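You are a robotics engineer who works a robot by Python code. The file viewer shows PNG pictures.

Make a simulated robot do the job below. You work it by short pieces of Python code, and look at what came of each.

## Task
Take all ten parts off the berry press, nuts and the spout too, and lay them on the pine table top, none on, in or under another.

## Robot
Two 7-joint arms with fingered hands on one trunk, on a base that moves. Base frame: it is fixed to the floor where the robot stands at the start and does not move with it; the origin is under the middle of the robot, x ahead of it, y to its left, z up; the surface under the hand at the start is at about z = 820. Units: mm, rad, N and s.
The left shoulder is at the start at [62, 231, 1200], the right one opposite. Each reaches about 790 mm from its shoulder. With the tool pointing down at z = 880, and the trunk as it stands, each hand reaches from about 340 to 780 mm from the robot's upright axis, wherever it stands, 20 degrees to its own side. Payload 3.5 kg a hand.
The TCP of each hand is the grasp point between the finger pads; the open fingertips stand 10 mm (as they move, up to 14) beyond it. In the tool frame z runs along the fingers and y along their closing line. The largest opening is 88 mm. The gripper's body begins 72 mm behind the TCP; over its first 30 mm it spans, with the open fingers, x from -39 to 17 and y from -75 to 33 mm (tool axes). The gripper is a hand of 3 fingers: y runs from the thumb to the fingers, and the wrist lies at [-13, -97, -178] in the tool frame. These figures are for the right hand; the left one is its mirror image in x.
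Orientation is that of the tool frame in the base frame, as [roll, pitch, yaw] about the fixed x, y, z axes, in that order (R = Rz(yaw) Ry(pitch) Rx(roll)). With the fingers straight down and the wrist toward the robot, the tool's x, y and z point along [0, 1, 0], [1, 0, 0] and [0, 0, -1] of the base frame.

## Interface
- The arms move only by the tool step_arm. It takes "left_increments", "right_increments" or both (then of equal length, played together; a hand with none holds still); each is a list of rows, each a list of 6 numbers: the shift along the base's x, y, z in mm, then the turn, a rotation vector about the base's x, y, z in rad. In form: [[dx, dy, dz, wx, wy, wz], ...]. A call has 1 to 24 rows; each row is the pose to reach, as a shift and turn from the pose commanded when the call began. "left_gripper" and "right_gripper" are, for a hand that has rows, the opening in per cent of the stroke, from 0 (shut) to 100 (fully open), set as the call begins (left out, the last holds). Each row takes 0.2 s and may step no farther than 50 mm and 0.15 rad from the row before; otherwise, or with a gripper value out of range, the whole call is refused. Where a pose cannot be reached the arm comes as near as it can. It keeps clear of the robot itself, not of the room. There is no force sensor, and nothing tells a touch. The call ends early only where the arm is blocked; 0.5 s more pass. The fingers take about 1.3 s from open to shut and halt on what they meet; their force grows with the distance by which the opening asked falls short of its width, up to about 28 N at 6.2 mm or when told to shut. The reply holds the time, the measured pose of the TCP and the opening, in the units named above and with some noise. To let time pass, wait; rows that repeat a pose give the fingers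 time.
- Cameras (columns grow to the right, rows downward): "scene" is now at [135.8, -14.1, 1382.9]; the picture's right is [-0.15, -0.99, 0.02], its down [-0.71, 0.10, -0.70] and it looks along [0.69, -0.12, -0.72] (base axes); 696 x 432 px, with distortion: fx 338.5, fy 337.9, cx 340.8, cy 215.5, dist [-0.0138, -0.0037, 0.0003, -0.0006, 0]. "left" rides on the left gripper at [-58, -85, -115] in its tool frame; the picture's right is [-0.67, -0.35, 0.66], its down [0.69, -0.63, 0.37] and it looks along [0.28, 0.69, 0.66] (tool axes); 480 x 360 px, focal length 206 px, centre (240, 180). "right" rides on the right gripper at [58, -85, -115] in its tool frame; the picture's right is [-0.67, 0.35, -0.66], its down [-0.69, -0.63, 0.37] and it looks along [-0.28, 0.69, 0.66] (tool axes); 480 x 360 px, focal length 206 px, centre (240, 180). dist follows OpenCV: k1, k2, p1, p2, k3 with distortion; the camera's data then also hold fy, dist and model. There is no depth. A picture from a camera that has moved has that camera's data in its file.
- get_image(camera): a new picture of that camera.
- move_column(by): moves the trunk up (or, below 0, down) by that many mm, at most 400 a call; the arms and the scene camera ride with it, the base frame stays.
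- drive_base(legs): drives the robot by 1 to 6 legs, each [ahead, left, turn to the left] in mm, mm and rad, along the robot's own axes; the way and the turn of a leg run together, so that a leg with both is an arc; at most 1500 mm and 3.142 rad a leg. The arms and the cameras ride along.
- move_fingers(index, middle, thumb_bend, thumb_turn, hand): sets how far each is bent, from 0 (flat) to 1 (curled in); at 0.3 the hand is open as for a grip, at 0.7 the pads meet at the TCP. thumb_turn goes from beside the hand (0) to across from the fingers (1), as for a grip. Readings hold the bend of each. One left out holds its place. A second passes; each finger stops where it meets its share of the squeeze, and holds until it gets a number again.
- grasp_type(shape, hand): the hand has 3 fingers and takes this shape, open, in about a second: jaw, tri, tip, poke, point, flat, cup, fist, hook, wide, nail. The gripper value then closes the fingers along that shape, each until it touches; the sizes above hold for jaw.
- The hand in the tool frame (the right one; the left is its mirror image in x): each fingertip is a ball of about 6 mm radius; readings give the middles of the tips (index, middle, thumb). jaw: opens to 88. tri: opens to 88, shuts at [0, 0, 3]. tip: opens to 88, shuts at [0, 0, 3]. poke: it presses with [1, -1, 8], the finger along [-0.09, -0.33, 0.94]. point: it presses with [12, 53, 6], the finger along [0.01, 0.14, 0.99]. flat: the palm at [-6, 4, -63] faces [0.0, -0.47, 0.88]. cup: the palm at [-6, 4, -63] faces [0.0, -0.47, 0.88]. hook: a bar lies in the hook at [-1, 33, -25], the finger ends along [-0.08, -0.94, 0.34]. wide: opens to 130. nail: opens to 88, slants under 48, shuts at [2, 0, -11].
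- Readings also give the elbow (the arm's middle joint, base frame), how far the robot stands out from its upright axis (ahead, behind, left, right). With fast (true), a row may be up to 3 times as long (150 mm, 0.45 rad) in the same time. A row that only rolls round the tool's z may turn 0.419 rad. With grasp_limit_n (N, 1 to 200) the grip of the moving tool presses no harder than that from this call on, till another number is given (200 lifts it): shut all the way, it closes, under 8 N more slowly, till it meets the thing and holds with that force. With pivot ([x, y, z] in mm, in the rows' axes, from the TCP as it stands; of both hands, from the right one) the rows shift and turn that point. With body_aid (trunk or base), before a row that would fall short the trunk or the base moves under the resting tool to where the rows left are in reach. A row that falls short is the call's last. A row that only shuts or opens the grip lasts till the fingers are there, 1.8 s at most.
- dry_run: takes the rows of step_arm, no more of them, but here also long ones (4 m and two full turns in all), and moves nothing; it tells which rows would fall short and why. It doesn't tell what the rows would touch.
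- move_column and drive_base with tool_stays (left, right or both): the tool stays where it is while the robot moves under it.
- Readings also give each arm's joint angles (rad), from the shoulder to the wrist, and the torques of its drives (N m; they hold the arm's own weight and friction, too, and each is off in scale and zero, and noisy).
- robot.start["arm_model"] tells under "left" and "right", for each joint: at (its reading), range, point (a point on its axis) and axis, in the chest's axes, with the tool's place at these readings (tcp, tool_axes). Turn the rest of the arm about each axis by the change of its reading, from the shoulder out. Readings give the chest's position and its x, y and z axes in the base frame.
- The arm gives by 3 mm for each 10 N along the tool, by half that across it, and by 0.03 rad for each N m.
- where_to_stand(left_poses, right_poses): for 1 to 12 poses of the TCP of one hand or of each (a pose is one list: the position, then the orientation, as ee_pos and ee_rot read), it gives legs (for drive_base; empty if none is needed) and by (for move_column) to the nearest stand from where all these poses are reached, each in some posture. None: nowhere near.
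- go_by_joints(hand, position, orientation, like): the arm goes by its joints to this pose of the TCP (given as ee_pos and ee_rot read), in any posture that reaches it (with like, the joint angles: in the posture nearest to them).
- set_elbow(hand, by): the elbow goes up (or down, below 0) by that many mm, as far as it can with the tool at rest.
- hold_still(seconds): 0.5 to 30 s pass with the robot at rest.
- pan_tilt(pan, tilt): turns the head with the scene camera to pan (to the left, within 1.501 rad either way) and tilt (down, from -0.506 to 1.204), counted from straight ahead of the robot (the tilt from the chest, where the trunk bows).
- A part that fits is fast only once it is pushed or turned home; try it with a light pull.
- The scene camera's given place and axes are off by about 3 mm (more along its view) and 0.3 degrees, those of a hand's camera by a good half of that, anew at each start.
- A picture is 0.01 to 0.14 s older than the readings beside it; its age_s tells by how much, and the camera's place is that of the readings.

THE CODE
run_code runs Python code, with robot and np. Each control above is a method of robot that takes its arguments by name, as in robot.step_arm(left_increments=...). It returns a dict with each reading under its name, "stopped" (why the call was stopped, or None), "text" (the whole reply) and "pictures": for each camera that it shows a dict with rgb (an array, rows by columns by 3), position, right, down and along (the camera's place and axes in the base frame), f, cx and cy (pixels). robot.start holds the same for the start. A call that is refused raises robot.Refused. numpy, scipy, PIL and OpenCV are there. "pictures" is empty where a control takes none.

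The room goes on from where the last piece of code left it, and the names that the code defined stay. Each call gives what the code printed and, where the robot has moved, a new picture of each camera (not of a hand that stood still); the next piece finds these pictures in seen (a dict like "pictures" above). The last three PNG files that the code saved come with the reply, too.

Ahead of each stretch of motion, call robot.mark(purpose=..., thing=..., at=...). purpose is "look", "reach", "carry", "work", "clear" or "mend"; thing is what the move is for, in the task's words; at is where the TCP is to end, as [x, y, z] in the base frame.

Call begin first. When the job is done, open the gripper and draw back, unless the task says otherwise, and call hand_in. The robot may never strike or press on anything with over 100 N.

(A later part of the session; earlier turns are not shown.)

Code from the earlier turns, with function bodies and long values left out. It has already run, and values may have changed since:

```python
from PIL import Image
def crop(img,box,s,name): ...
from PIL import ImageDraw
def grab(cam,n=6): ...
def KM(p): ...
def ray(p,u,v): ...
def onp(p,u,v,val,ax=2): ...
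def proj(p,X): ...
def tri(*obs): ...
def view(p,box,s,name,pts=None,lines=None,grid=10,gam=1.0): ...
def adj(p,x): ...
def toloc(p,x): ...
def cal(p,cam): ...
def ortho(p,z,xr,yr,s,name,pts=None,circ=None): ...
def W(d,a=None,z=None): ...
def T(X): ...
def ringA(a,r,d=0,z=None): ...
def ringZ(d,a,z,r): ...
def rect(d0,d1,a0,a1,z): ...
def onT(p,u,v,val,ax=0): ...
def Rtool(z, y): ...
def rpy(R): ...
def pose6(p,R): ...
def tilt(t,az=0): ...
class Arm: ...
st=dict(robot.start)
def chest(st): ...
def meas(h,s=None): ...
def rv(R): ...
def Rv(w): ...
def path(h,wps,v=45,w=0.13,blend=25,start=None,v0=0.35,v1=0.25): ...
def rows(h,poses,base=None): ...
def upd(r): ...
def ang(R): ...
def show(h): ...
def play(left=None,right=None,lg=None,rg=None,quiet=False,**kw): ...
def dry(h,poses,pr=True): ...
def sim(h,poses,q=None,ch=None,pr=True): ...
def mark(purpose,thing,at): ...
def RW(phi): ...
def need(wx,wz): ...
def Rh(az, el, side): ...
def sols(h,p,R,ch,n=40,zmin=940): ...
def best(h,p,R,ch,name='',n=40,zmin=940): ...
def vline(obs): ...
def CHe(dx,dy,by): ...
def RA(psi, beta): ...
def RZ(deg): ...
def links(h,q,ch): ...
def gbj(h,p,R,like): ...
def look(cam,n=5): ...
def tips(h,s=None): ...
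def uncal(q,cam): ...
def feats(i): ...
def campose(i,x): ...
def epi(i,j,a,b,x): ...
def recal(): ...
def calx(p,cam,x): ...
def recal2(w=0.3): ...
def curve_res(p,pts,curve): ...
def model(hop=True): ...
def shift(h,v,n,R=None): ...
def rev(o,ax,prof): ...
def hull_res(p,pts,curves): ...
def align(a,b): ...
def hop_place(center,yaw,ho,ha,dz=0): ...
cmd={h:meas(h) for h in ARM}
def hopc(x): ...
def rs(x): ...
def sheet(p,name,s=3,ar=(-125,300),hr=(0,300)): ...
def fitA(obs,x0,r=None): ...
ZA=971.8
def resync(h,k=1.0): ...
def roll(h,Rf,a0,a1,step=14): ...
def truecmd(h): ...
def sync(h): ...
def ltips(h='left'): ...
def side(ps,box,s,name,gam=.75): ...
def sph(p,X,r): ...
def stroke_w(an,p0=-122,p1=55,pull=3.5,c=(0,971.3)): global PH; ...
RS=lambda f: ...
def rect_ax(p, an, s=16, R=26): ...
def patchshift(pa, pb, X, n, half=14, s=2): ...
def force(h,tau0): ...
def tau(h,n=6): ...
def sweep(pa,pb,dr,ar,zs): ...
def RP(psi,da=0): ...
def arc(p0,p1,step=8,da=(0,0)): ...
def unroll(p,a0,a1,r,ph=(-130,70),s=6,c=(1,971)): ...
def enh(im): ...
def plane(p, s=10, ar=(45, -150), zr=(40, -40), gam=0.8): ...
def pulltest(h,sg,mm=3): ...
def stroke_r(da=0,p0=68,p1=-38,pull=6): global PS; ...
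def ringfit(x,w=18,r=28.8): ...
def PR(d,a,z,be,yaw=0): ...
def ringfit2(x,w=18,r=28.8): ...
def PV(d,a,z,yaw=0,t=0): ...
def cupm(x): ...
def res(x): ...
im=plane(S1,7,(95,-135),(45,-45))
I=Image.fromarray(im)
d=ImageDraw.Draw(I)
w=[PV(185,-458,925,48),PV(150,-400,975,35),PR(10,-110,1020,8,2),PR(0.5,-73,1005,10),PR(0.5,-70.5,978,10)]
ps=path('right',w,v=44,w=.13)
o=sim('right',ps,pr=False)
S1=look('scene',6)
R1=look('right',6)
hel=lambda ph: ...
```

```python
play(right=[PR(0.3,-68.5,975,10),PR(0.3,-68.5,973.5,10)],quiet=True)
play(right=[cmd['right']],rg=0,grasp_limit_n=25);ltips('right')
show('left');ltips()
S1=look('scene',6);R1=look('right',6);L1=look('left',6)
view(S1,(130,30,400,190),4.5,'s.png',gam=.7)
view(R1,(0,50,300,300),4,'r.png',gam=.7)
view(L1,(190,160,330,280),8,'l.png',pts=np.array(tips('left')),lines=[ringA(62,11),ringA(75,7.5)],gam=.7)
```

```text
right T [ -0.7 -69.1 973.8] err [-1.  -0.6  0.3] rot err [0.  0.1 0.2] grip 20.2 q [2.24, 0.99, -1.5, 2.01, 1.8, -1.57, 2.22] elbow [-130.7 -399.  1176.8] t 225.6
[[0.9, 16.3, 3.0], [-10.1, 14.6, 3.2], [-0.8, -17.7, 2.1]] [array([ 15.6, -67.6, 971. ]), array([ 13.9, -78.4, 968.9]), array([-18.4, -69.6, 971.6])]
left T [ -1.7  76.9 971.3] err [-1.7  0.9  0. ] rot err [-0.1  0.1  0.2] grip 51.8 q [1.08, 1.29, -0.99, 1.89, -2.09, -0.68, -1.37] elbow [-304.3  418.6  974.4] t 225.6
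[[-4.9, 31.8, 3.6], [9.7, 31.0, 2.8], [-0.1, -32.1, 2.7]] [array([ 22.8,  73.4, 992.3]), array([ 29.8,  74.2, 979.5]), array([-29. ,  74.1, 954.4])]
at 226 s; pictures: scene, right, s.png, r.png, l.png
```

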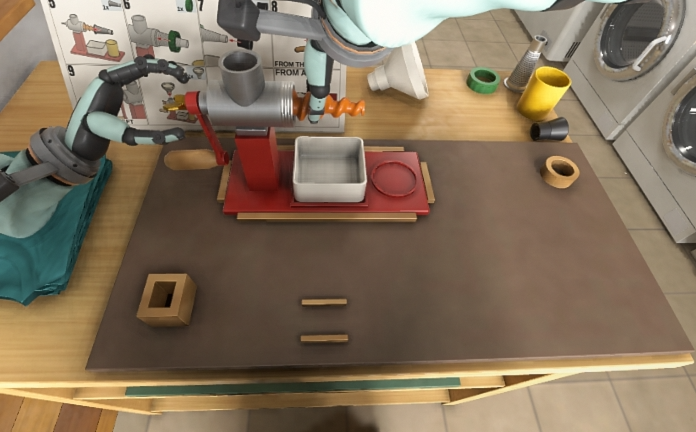

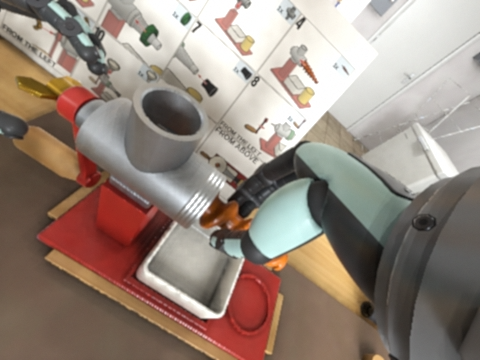

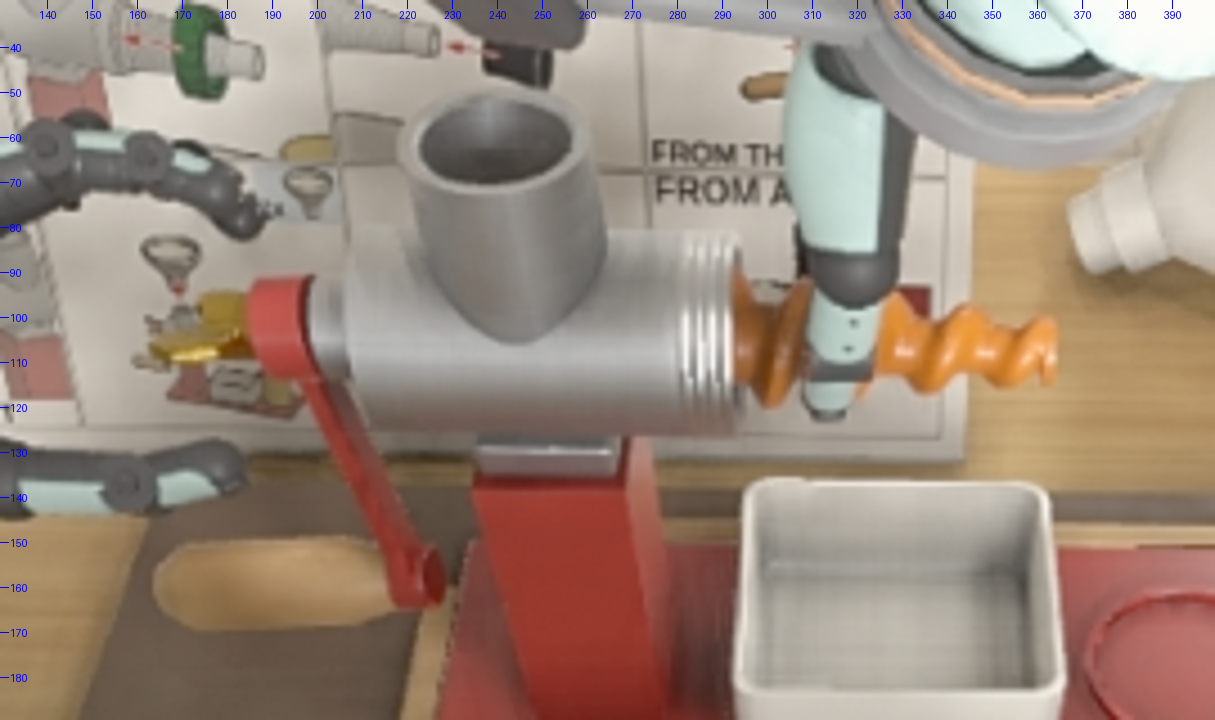

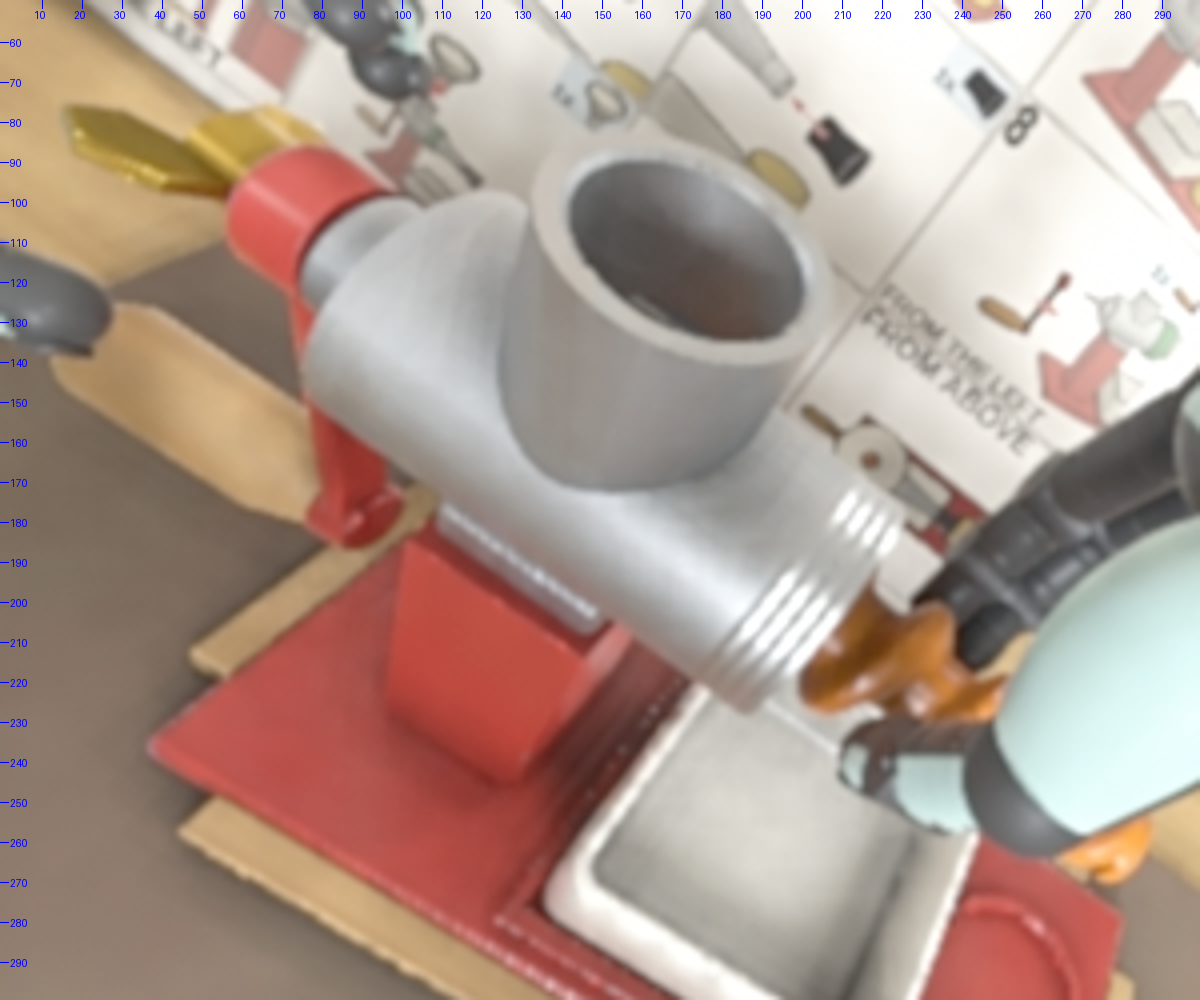

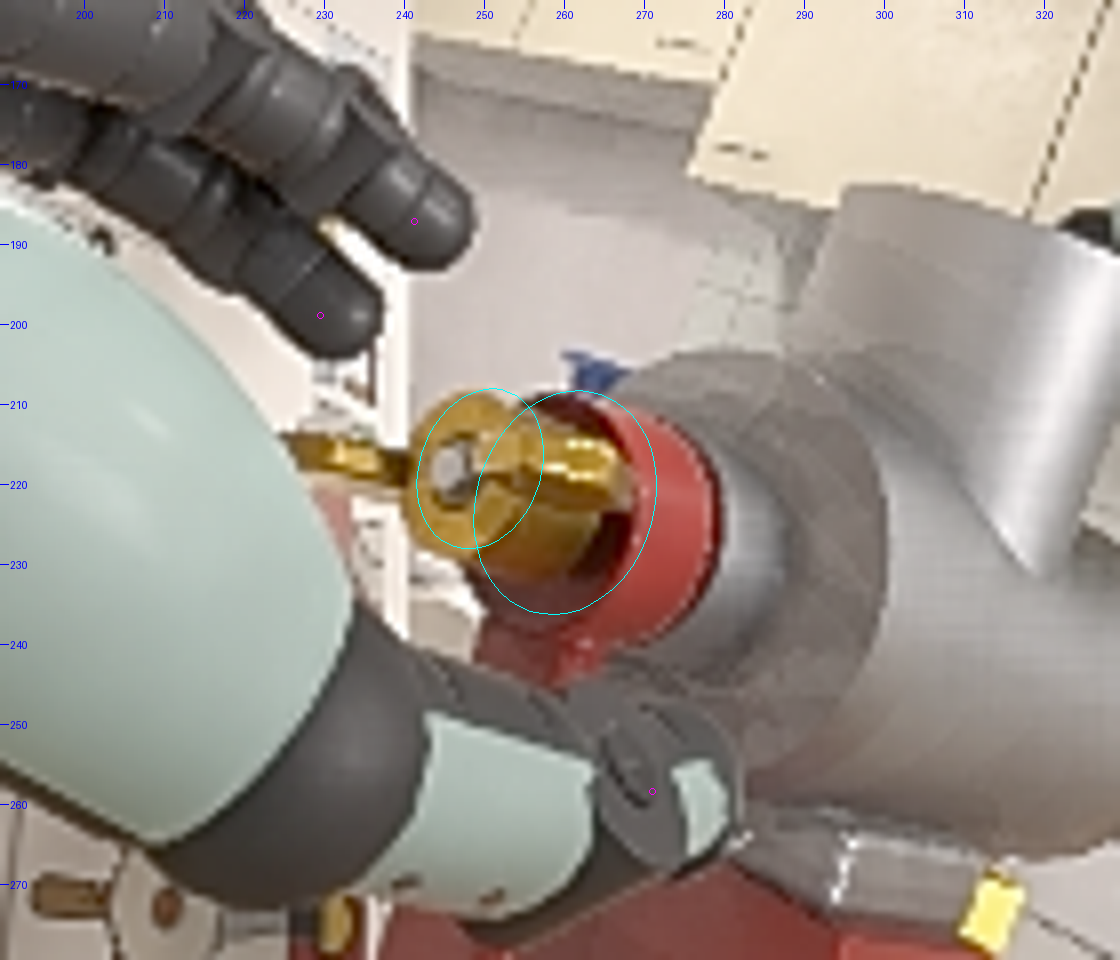

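```python
Sref,Rref,Lref=S1,R1,L1
mark('work','wing nut',W(0.5,74.5,971.3))
cmdL=(W(0.5,74.3,971.3),cmd['left'][1])
play(left=[cmdL],lg=0,grasp_limit_n=20);ltips()
tl0=np.array(st['left_joint torques']);tr0=np.array(st['right_joint torques'])
Rg=look('right',4);Lg=look('left',4)
play(left=roll('left',RW,-122,55,17));PH=55;ltips();ltips('right')
print(np.array(st['left_joint torques'])-tl0,np.array(st['right_joint torques'])-tr0)
S2=look('scene',6);R2=look('right',6);L2=look('left',4)
side([Sref,S2],(150,60,380,180),3.2,'s.png')
side([Rg,R2],(0,50,130,180),6,'r.png')
side([Lg,L2],(190,160,310,270),6,'l.png')
```

```text
left T [ -1.1  76.4 971.8] err [-1.6  2.1  0.5] rot err [-0.1  0.1  0.2] grip 39.1 q [1.08, 1.29, -0.99, 1.89, -2.09, -0.67, -1.37] elbow [-307.1  415.5  972.8] t 226.3
[[-5.7, 25.0, 3.8], [8.8, 24.2, 2.5], [0.7, -27.4, 2.6]] [array([ 17.1,  72.6, 989.9]), array([ 24.1,  74. , 977.1]), array([-24. ,  73.7, 956.7])]
left T [  3.2  74.1 969.7] err [ 2.7 -0.2 -1.6] rot err [ 0.2  0.1 -0.1] grip 6.5 q [2.2, 0.95, -2.29, 1.21, -2.16, -2.07, 2.79] elbow [-195.1  291.6 1152.7] t 230.2
[[-5.3, -1.2, 1.9], [9.2, 13.9, 2.5], [2.0, -5.6, -0.4]] [array([  7.2,  72.2, 966. ]), array([-13.5,  71.7, 969.3]), array([  6.6,  74.5, 974.5])]
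[[4.9, 16.7, 3.8], [-8.7, 16.1, 4.1], [-0.9, -17.0, 2.2]] [array([ 19.7, -64.3, 970.2]), array([ 19.1, -77.7, 967.6]), array([-14. , -70.3, 971. ])]
[ 8.5 -5.5 -0.5 -3.5  0.9 -0.5 -0.3] [ 0.5 -3.5  1.   1.2  0.5  0.7  0. ]
at 230 s; pictures: scene, left, s.png, r.png, l.png
```

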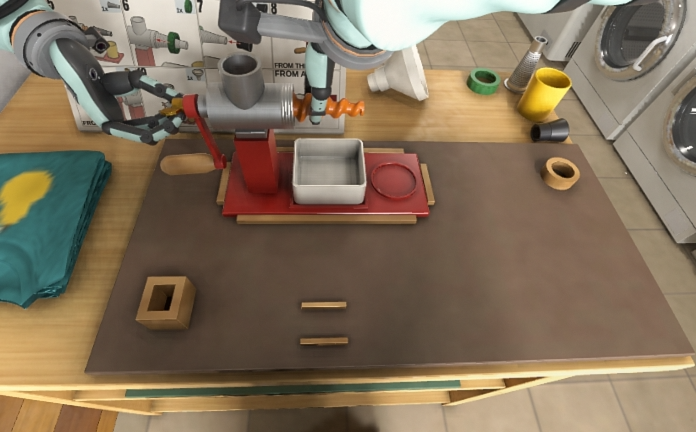

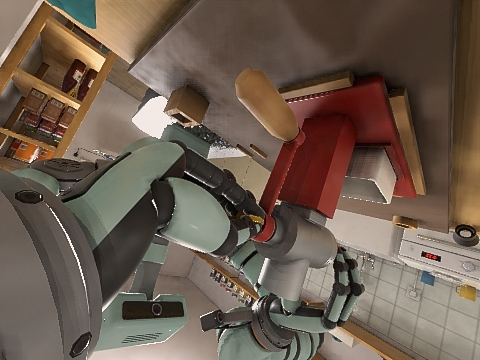

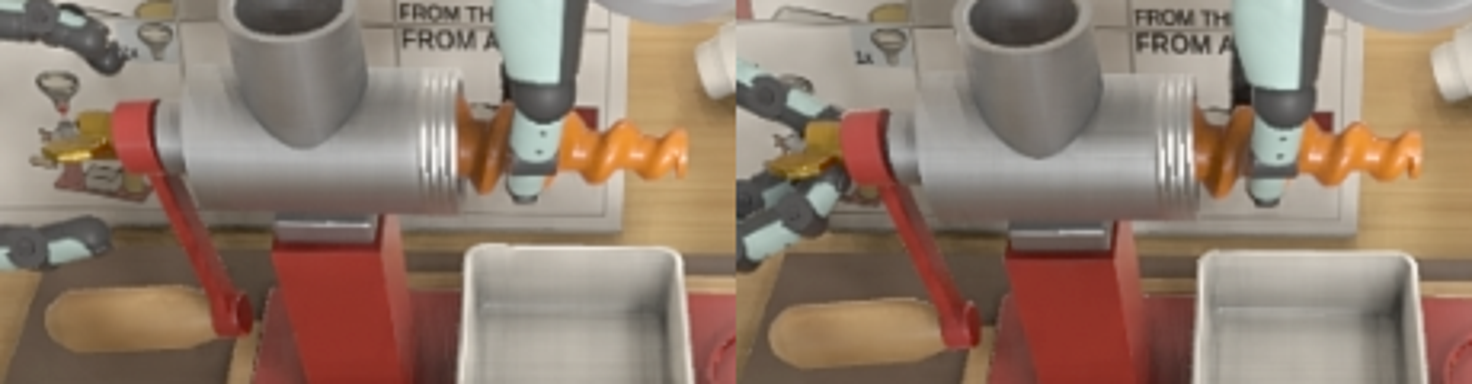

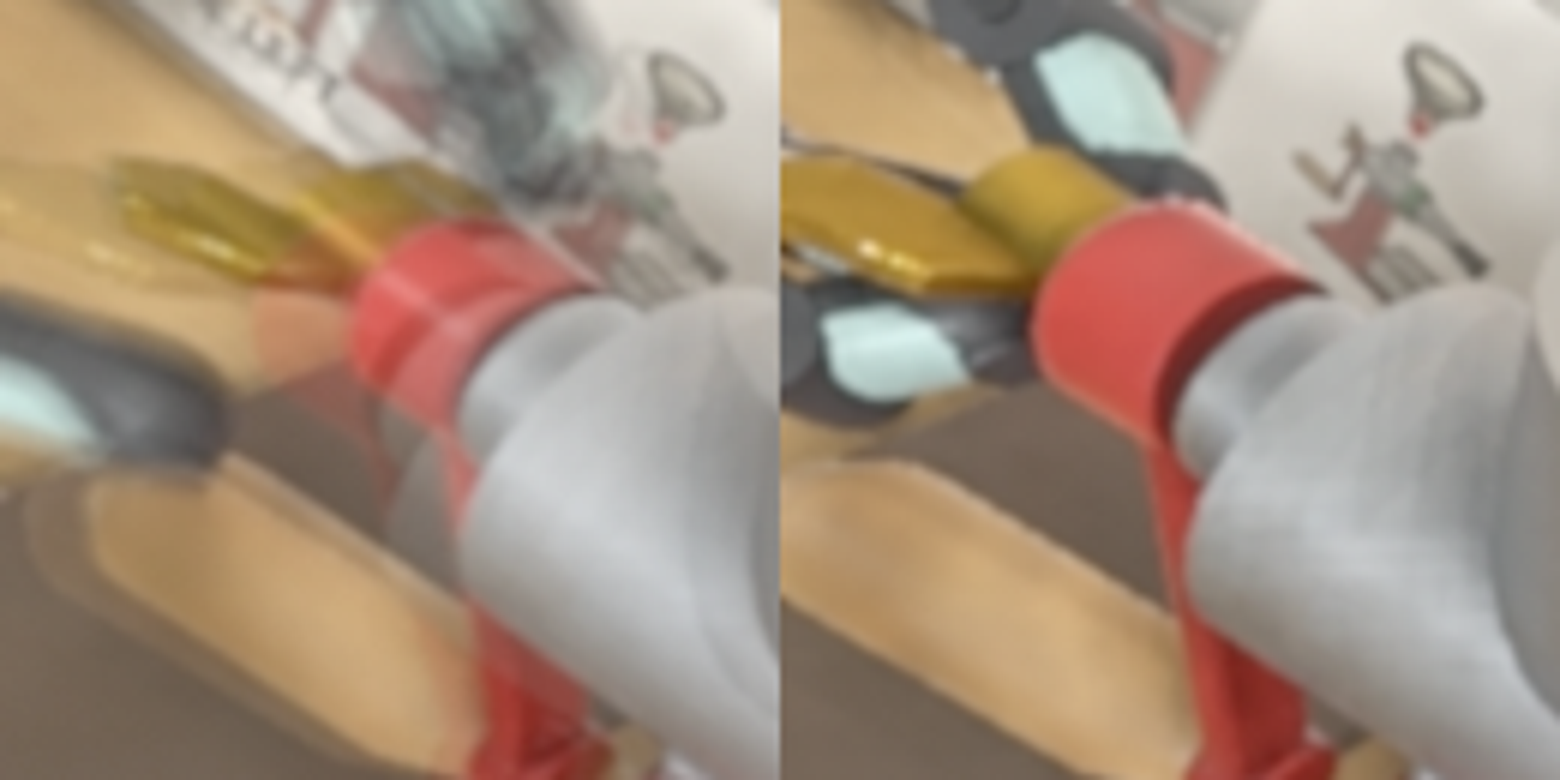

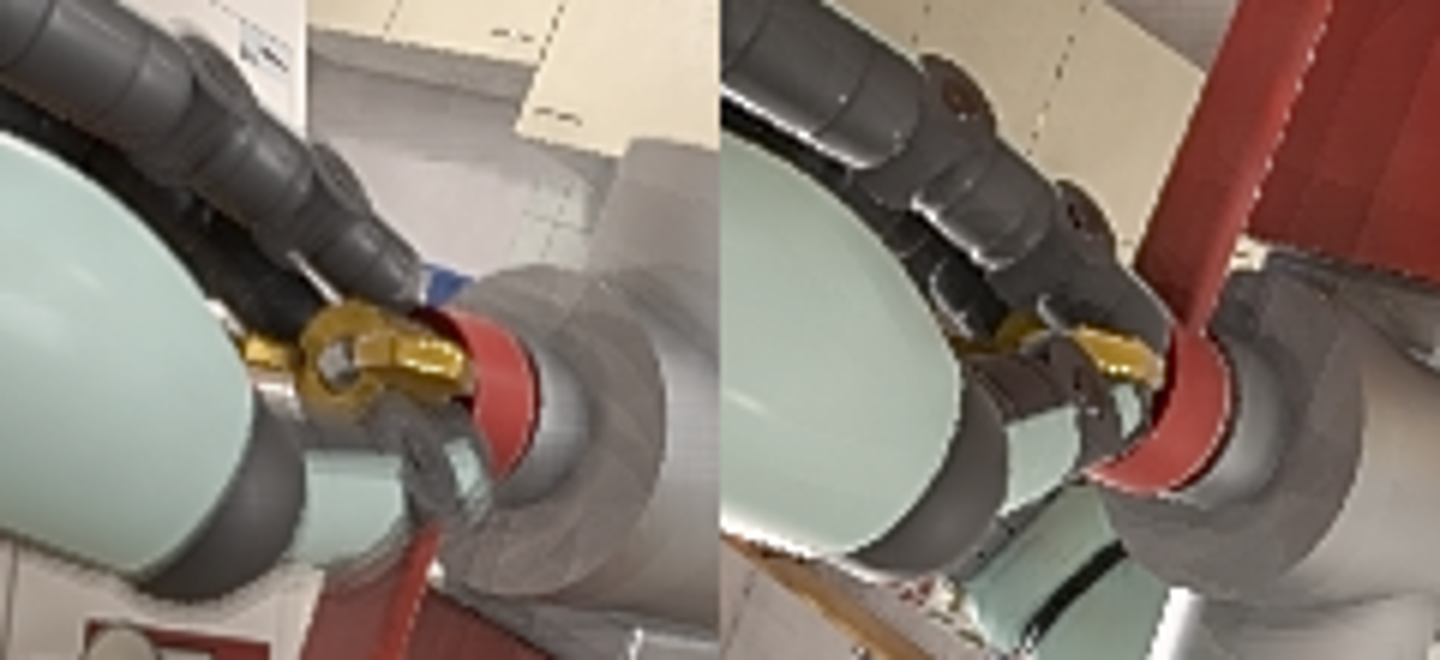

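```python
show('right');print('F right',force('right',tr0))
def strip(p,s=14,ar=(95,25),zr=(25,-25)):
    im=plane(p,s,ar,zr);I=Image.fromarray(im);d=ImageDraw.Draw(I)
    for a in range(ar[0]//5*5,ar[1],-5):
        x=(ar[0]-a)*s;d.line([(x,0),(x,10)],fill=(0,0,255));d.text((x-6,12),str(a),fill=(0,0,255))
    return np.array(I)
Image.fromarray(np.vstack([np.hstack([strip(Sref,11),strip(S2,11)]),np.hstack([strip(Rref,11),strip(R2,11)])])).save('s.png')
```

```text
right T [  3.  -69.8 973.2] err [ 2.7 -1.3 -0.3] rot err [ 0.   0.3 -0.1] grip 17.6 q [2.24, 0.99, -1.51, 2.02, 1.8, -1.57, 2.23] elbow [-128.4 -402.  1180.4] t 230.2
F right [-2.5  7.1 -1.7]
at 230 s; pictures: s.png
```

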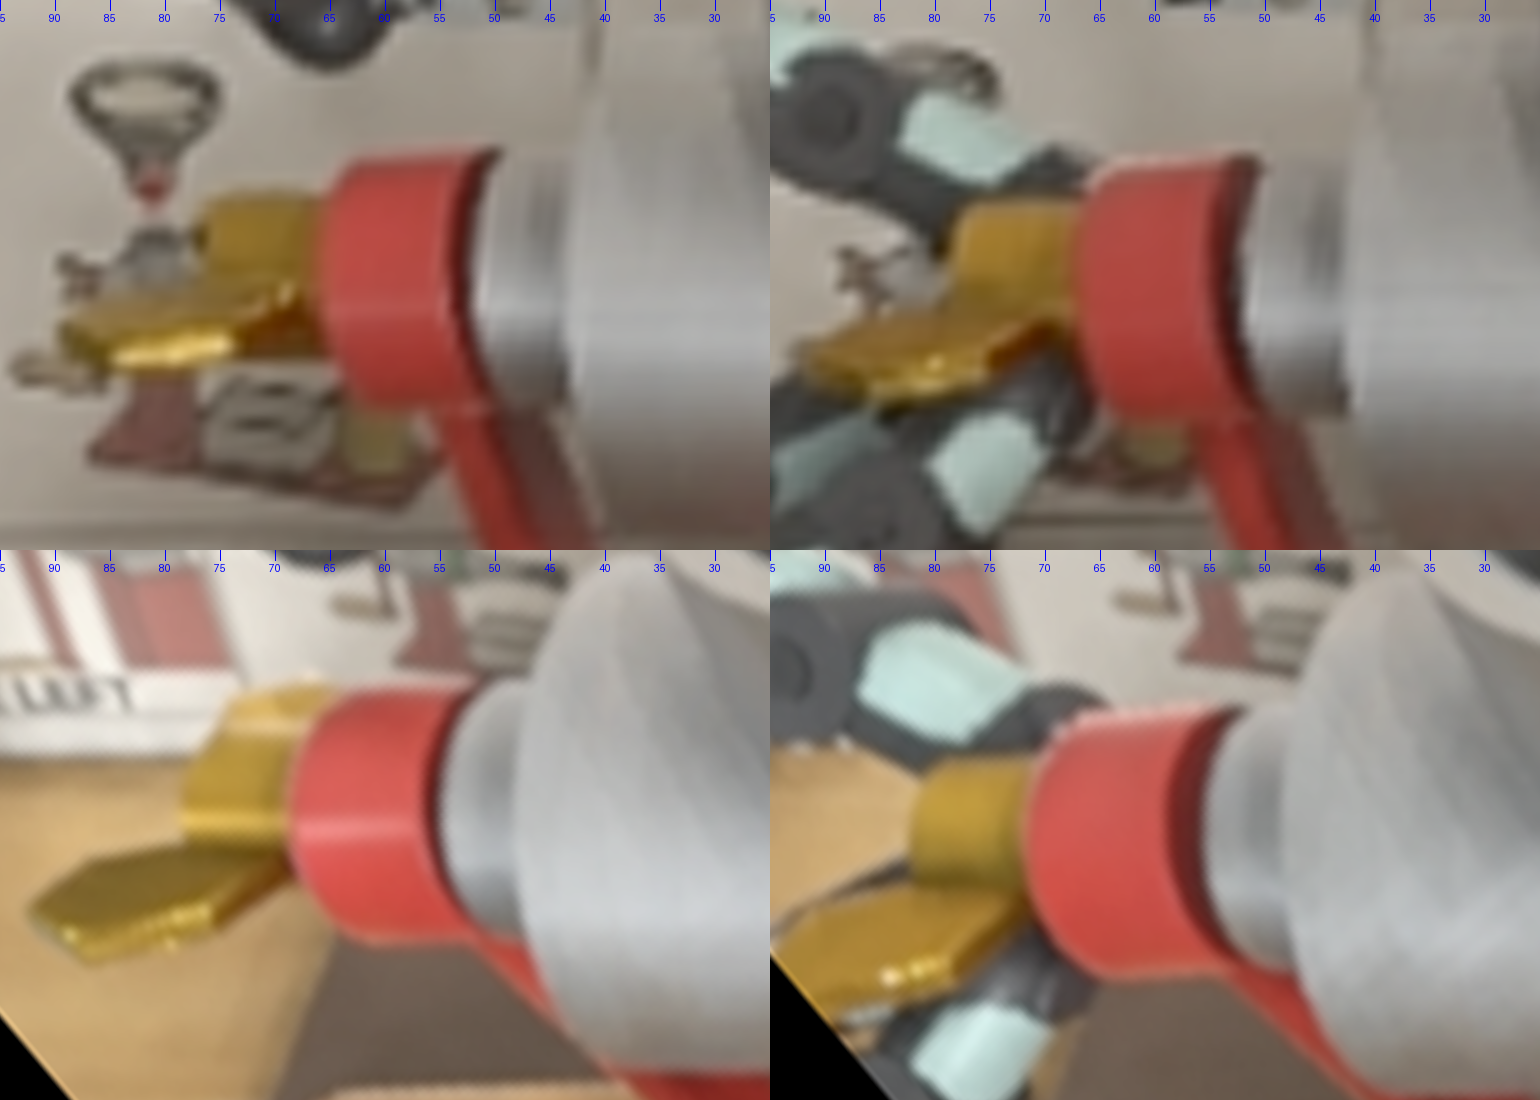

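```python
Lo2,Lc2,S3=stroke_w(75.5,pull=0,c=(0,971.5))
R3=look('right',6);ltips('right');print('F right',force('right',tr0))
side([Lref,Lo2],(215,190,295,250),9,'l.png')
Image.fromarray(np.vstack([np.hstack([strip(S2,11),strip(S3,11)]),np.hstack([strip(R2,11),strip(R3,11)])])).save('s.png')
Image.fromarray(np.vstack([strip(p,7,(95,-130),(22,-22)) for p in (Sref,S2,S3)])).save('s2.png')
```

```text
left T [  0.1  74.4 970. ] err [ 0.1 -1.1 -1.5] rot err [0.4 0.1 0.1] grip 48.8 q [1.06, 1.27, -0.97, 1.88, -2.13, -0.66, -1.35] elbow [-307.5  416.   967.6] t 233.2
[[-6.7, 5.7, 4.8], [9.0, 12.0, 1.6], [-2.6, -8.3, 1.0]] [array([ -0. ,  70.3, 981.6]), array([ 13.7,  73.5, 971.7]), array([ -9.7,  74.1, 970.7])]
left T [  4.   74.7 968.1] err [ 4.  -0.8 -3.4] rot err [ 0.1 -0.1  0. ] grip 5.1 q [2.2, 0.96, -2.28, 1.22, -2.18, -2.05, 2.78] elbow [-194.3  296.6 1150.2] t 238.7
[[-5.1, -1.2, 1.9], [9.8, 13.2, 3.1], [1.7, -7.4, 1.2]] [array([  7.9,  72.8, 964.6]), array([-12.4,  71.6, 968.5]), array([  9.1,  73.5, 973.7])]
[[4.1, 16.9, 4.3], [-9.3, 15.8, 3.4], [-0.9, -16.8, 2.2]] [array([ 20.2, -65.4, 969.2]), array([ 19.2, -78.8, 967.7]), array([-13.4, -70.8, 970.6])]
F right [-3.8  2.1  1.4]
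at 239 s; pictures: scene, l.png, s.png, s2.png
```

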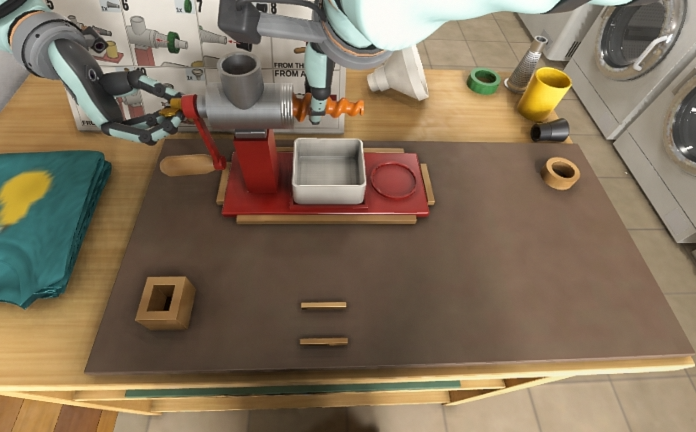

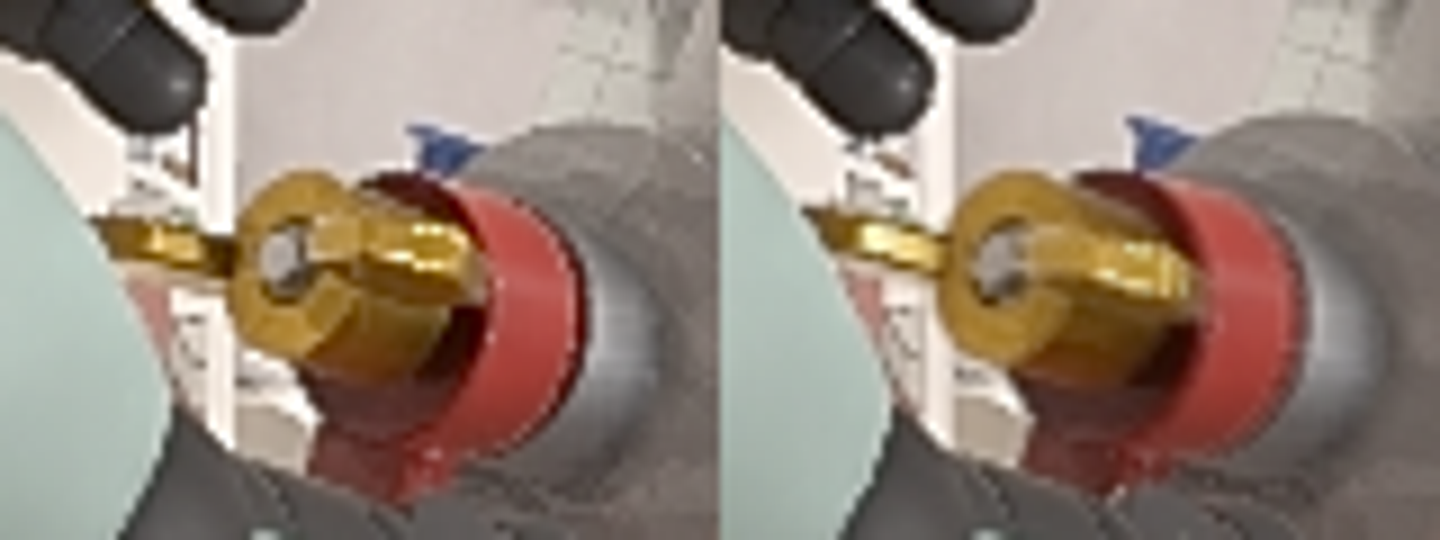

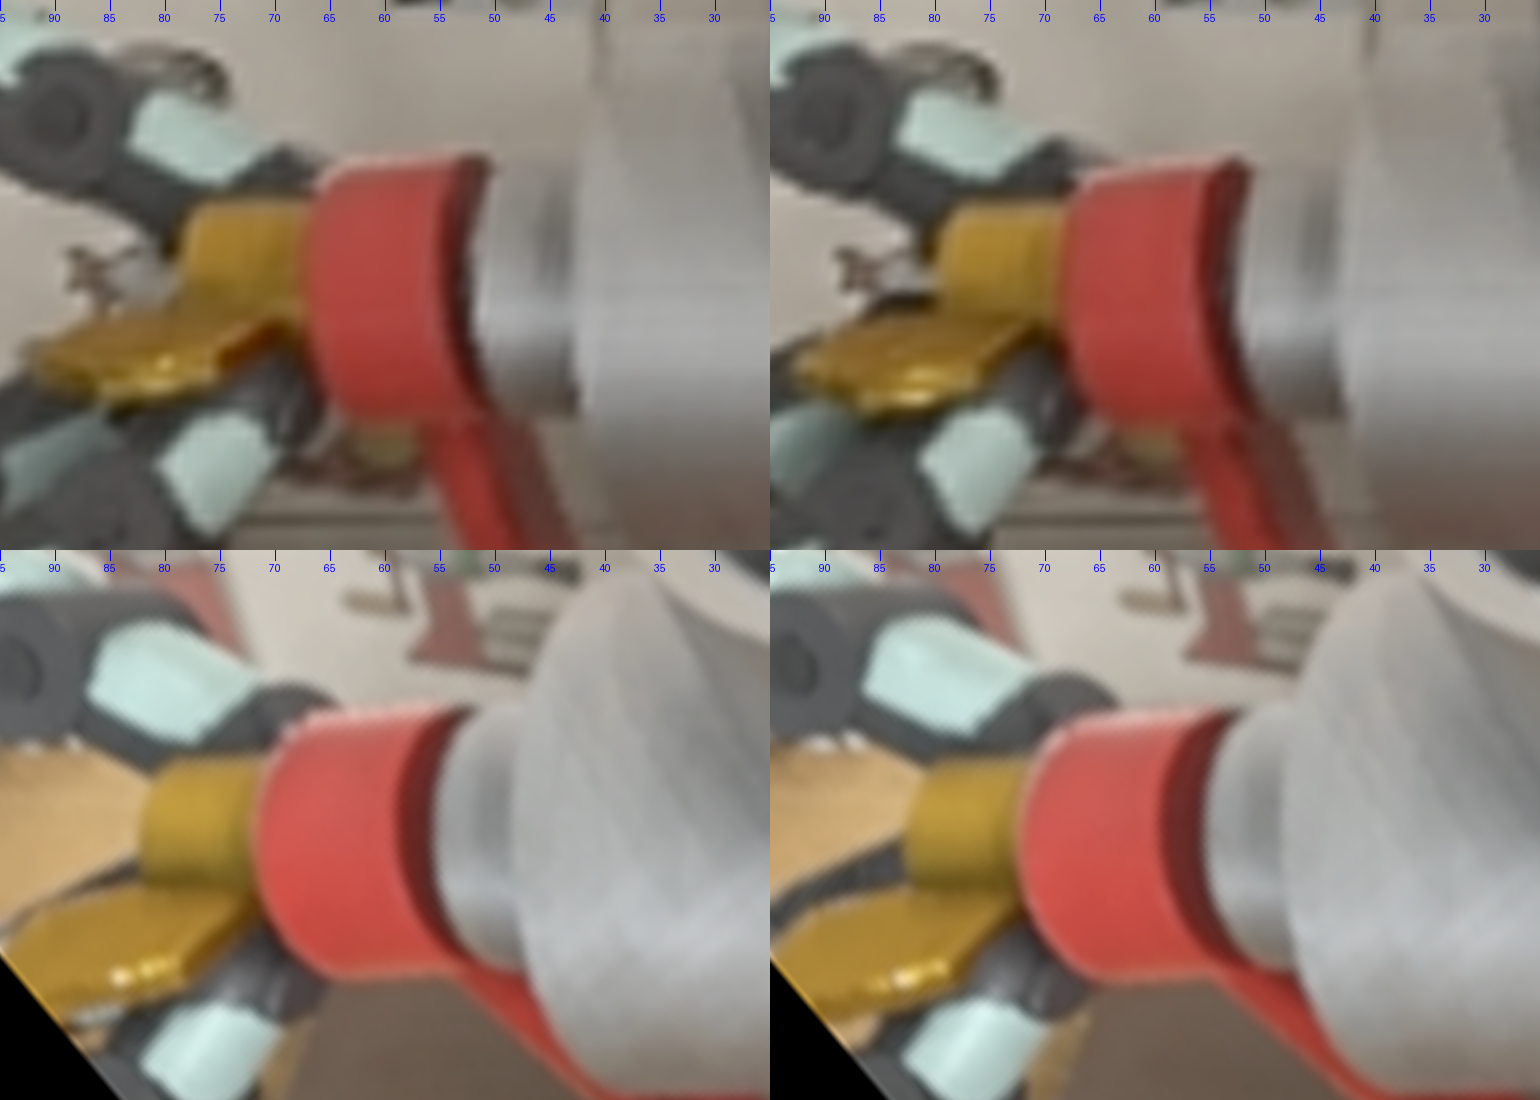

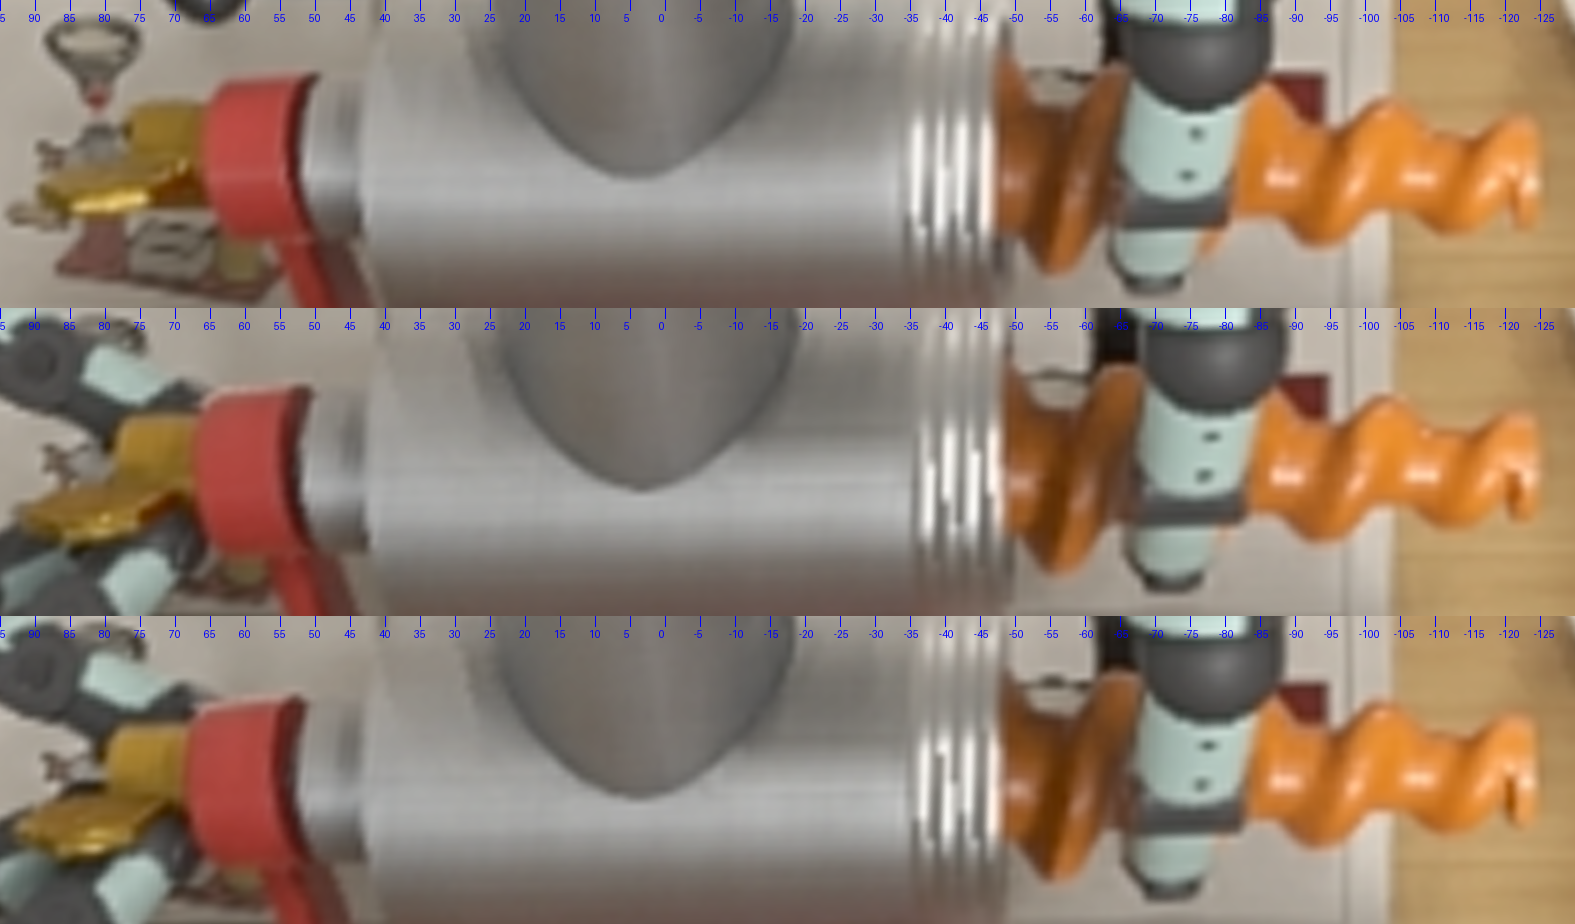

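```python
hist=[R2,R3];hs=[S2,S3];hl=[Lref,Lo2]
def onestroke(an,pull=2.5):
    Lo,Lc,S=stroke_w(an,pull=pull,c=(-0.7,972))
    R=look('right',5);hist.append(R);hs.append(S);hl.append(Lo);print('F right',force('right',tr0))
def report(n=4):
    Image.fromarray(np.vstack([np.hstack([strip(a,9,(105,30),(18,-18)),strip(b,9,(105,30),(18,-18))]) for a,b in zip(hist[-n:],hs[-n:])])).save('s.png')
    side(hl[-3:],(215,190,295,250),6,'l.png')
onestroke(76.5);report(3)
```

```text
left T [  0.7  75.7 971.9] err [ 1.4 -0.8 -0.1] rot err [-0.1  0.2  0.2] grip 48.6 q [1.1, 1.3, -1.01, 1.9, -2.06, -0.68, -1.38] elbow [-305.3  420.5  977.9] t 241.7
[[-5.3, 8.5, 3.2], [9.6, 13.2, 2.4], [0.0, -10.3, 2.0]] [array([  3.3,  71.8, 981.7]), array([ 15.1,  72.6, 971.5]), array([ -9.9,  72.9, 967.3])]
left T [  3.9  76.4 970.2] err [ 4.6 -0.1 -1.8] rot err [ 0.1 -0.1  0.1] grip 7.7 q [2.22, 0.97, -2.29, 1.23, -2.17, -2.05, 2.78] elbow [-196.   294.4 1149.6] t 246.8
[[-5.4, 2.9, 1.8], [9.5, 14.4, 3.7], [-2.2, -5.8, 1.0]] [array([  4.7,  74.6, 964.1]), array([-13.3,  72.7, 969.7]), array([  9.9,  75.4, 971.7])]
followed 0.5
[[-5.4, 2.9, 1.8], [9.5, 14.4, 3.7], [-2.2, -5.8, 1.0]] [array([  5.1,  75.1, 963.7]), array([-12.9,  73.2, 969.3]), array([ 10.4,  75.9, 971.3])]
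F right [-1.6  9.9 -2. ]
at 247 s; pictures: scene, left, s.png, l.png
```

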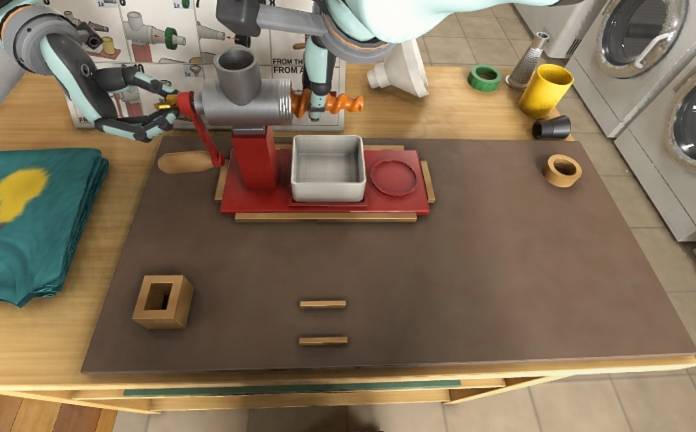

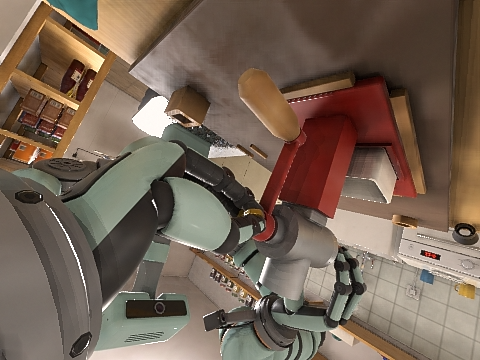

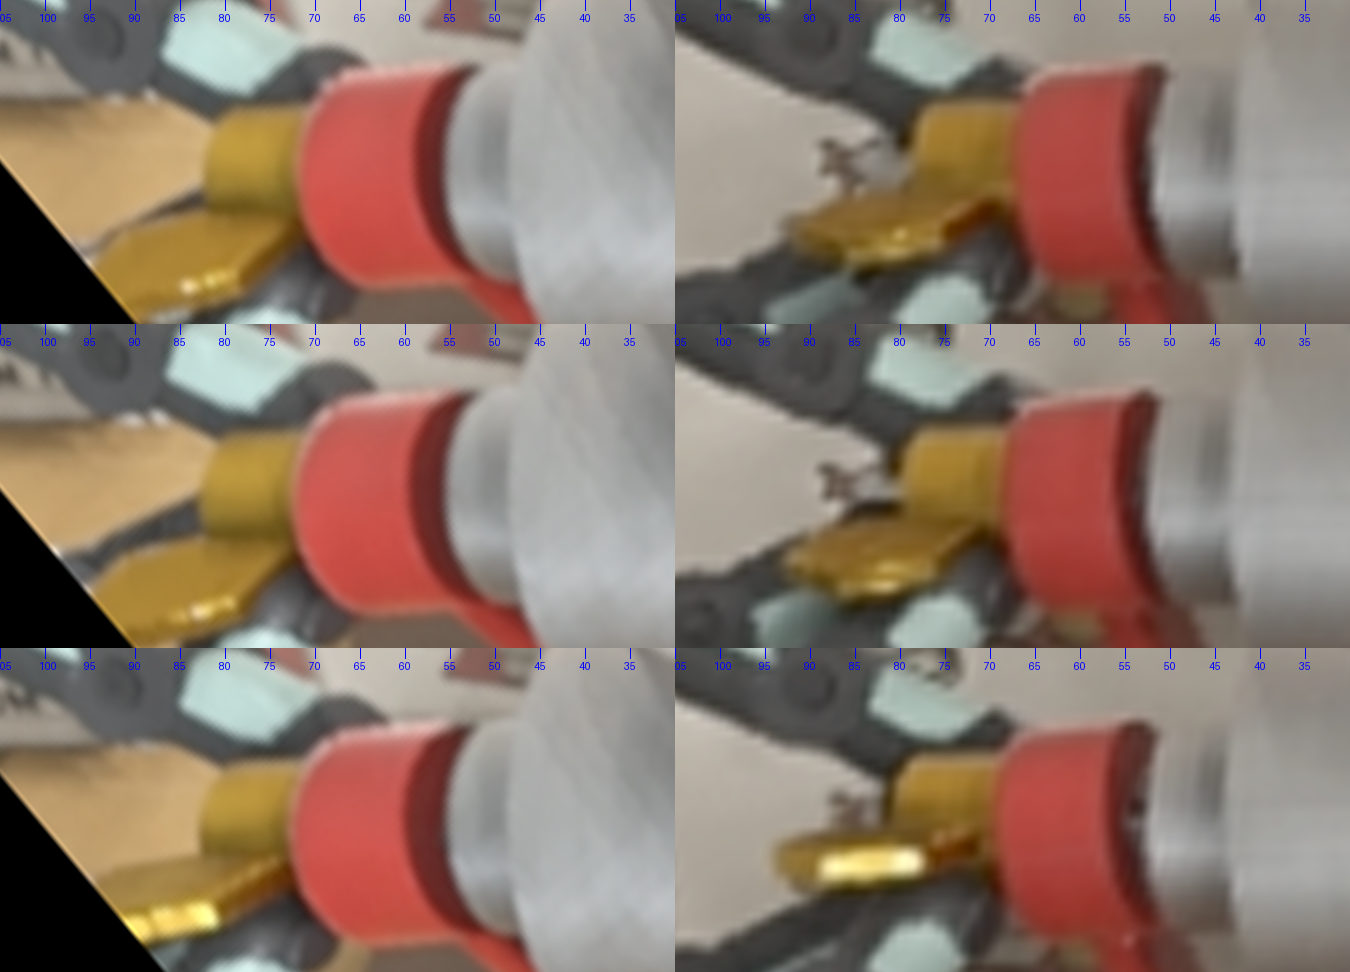

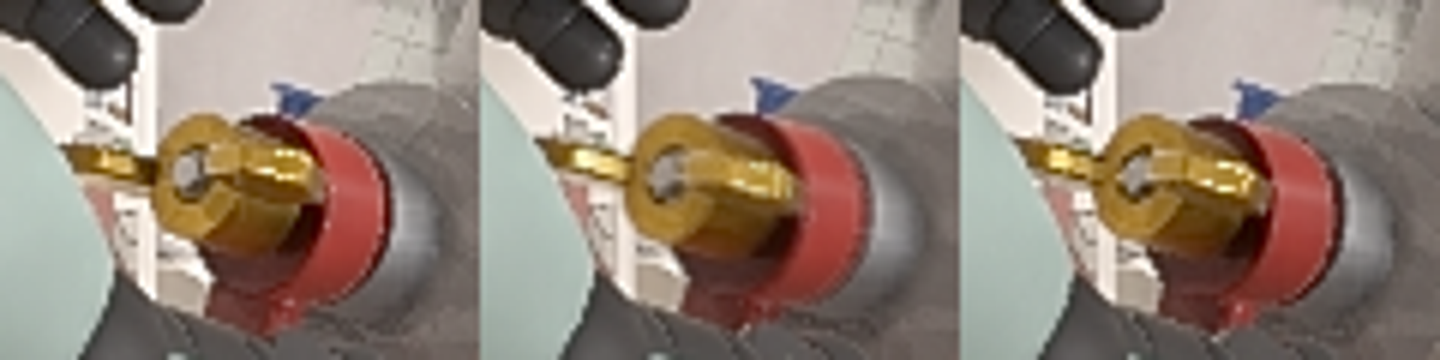

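```python
onestroke(77,3);report(3)
```

```text
left T [ -0.7  76.7 972.4] err [-0.  -0.3  0.4] rot err [0.1 0.2 0.2] grip 48.8 q [1.08, 1.29, -1.01, 1.89, -2.08, -0.69, -1.37] elbow [-310.4  421.1  976.6] t 250.3
[[-6.3, 1.1, 1.3], [8.5, 13.2, 2.9], [0.0, -7.7, 1.1]] [array([ -5.1,  75.8, 978.5]), array([ 13. ,  74.2, 972.3]), array([ -9.2,  76. , 968.5])]
left T [  2.2  77.  970. ] err [ 2.9  0.  -2. ] rot err [0.6 0.2 0.2] grip 5.9 q [2.18, 0.95, -2.27, 1.21, -2.18, -2.06, 2.79] elbow [-197.7  293.7 1150.4] t 255.8
[[-4.8, 0.0, 1.9], [8.5, 13.2, 2.9], [-0.1, -6.9, 0.7]] [array([  5. ,  75.2, 966. ]), array([-13.4,  74.1, 969.4]), array([  8. ,  76.3, 973.9])]
followed 0.2
[[-4.8, 0.0, 1.9], [8.5, 13.2, 2.9], [-0.1, -6.9, 0.7]] [array([  5.5,  75.3, 966.1]), array([-13. ,  74.3, 969.5]), array([  8.5,  76.5, 973.9])]
F right [-0.5  5.6 -0.9]
at 256 s; pictures: scene, s.png, l.png
```

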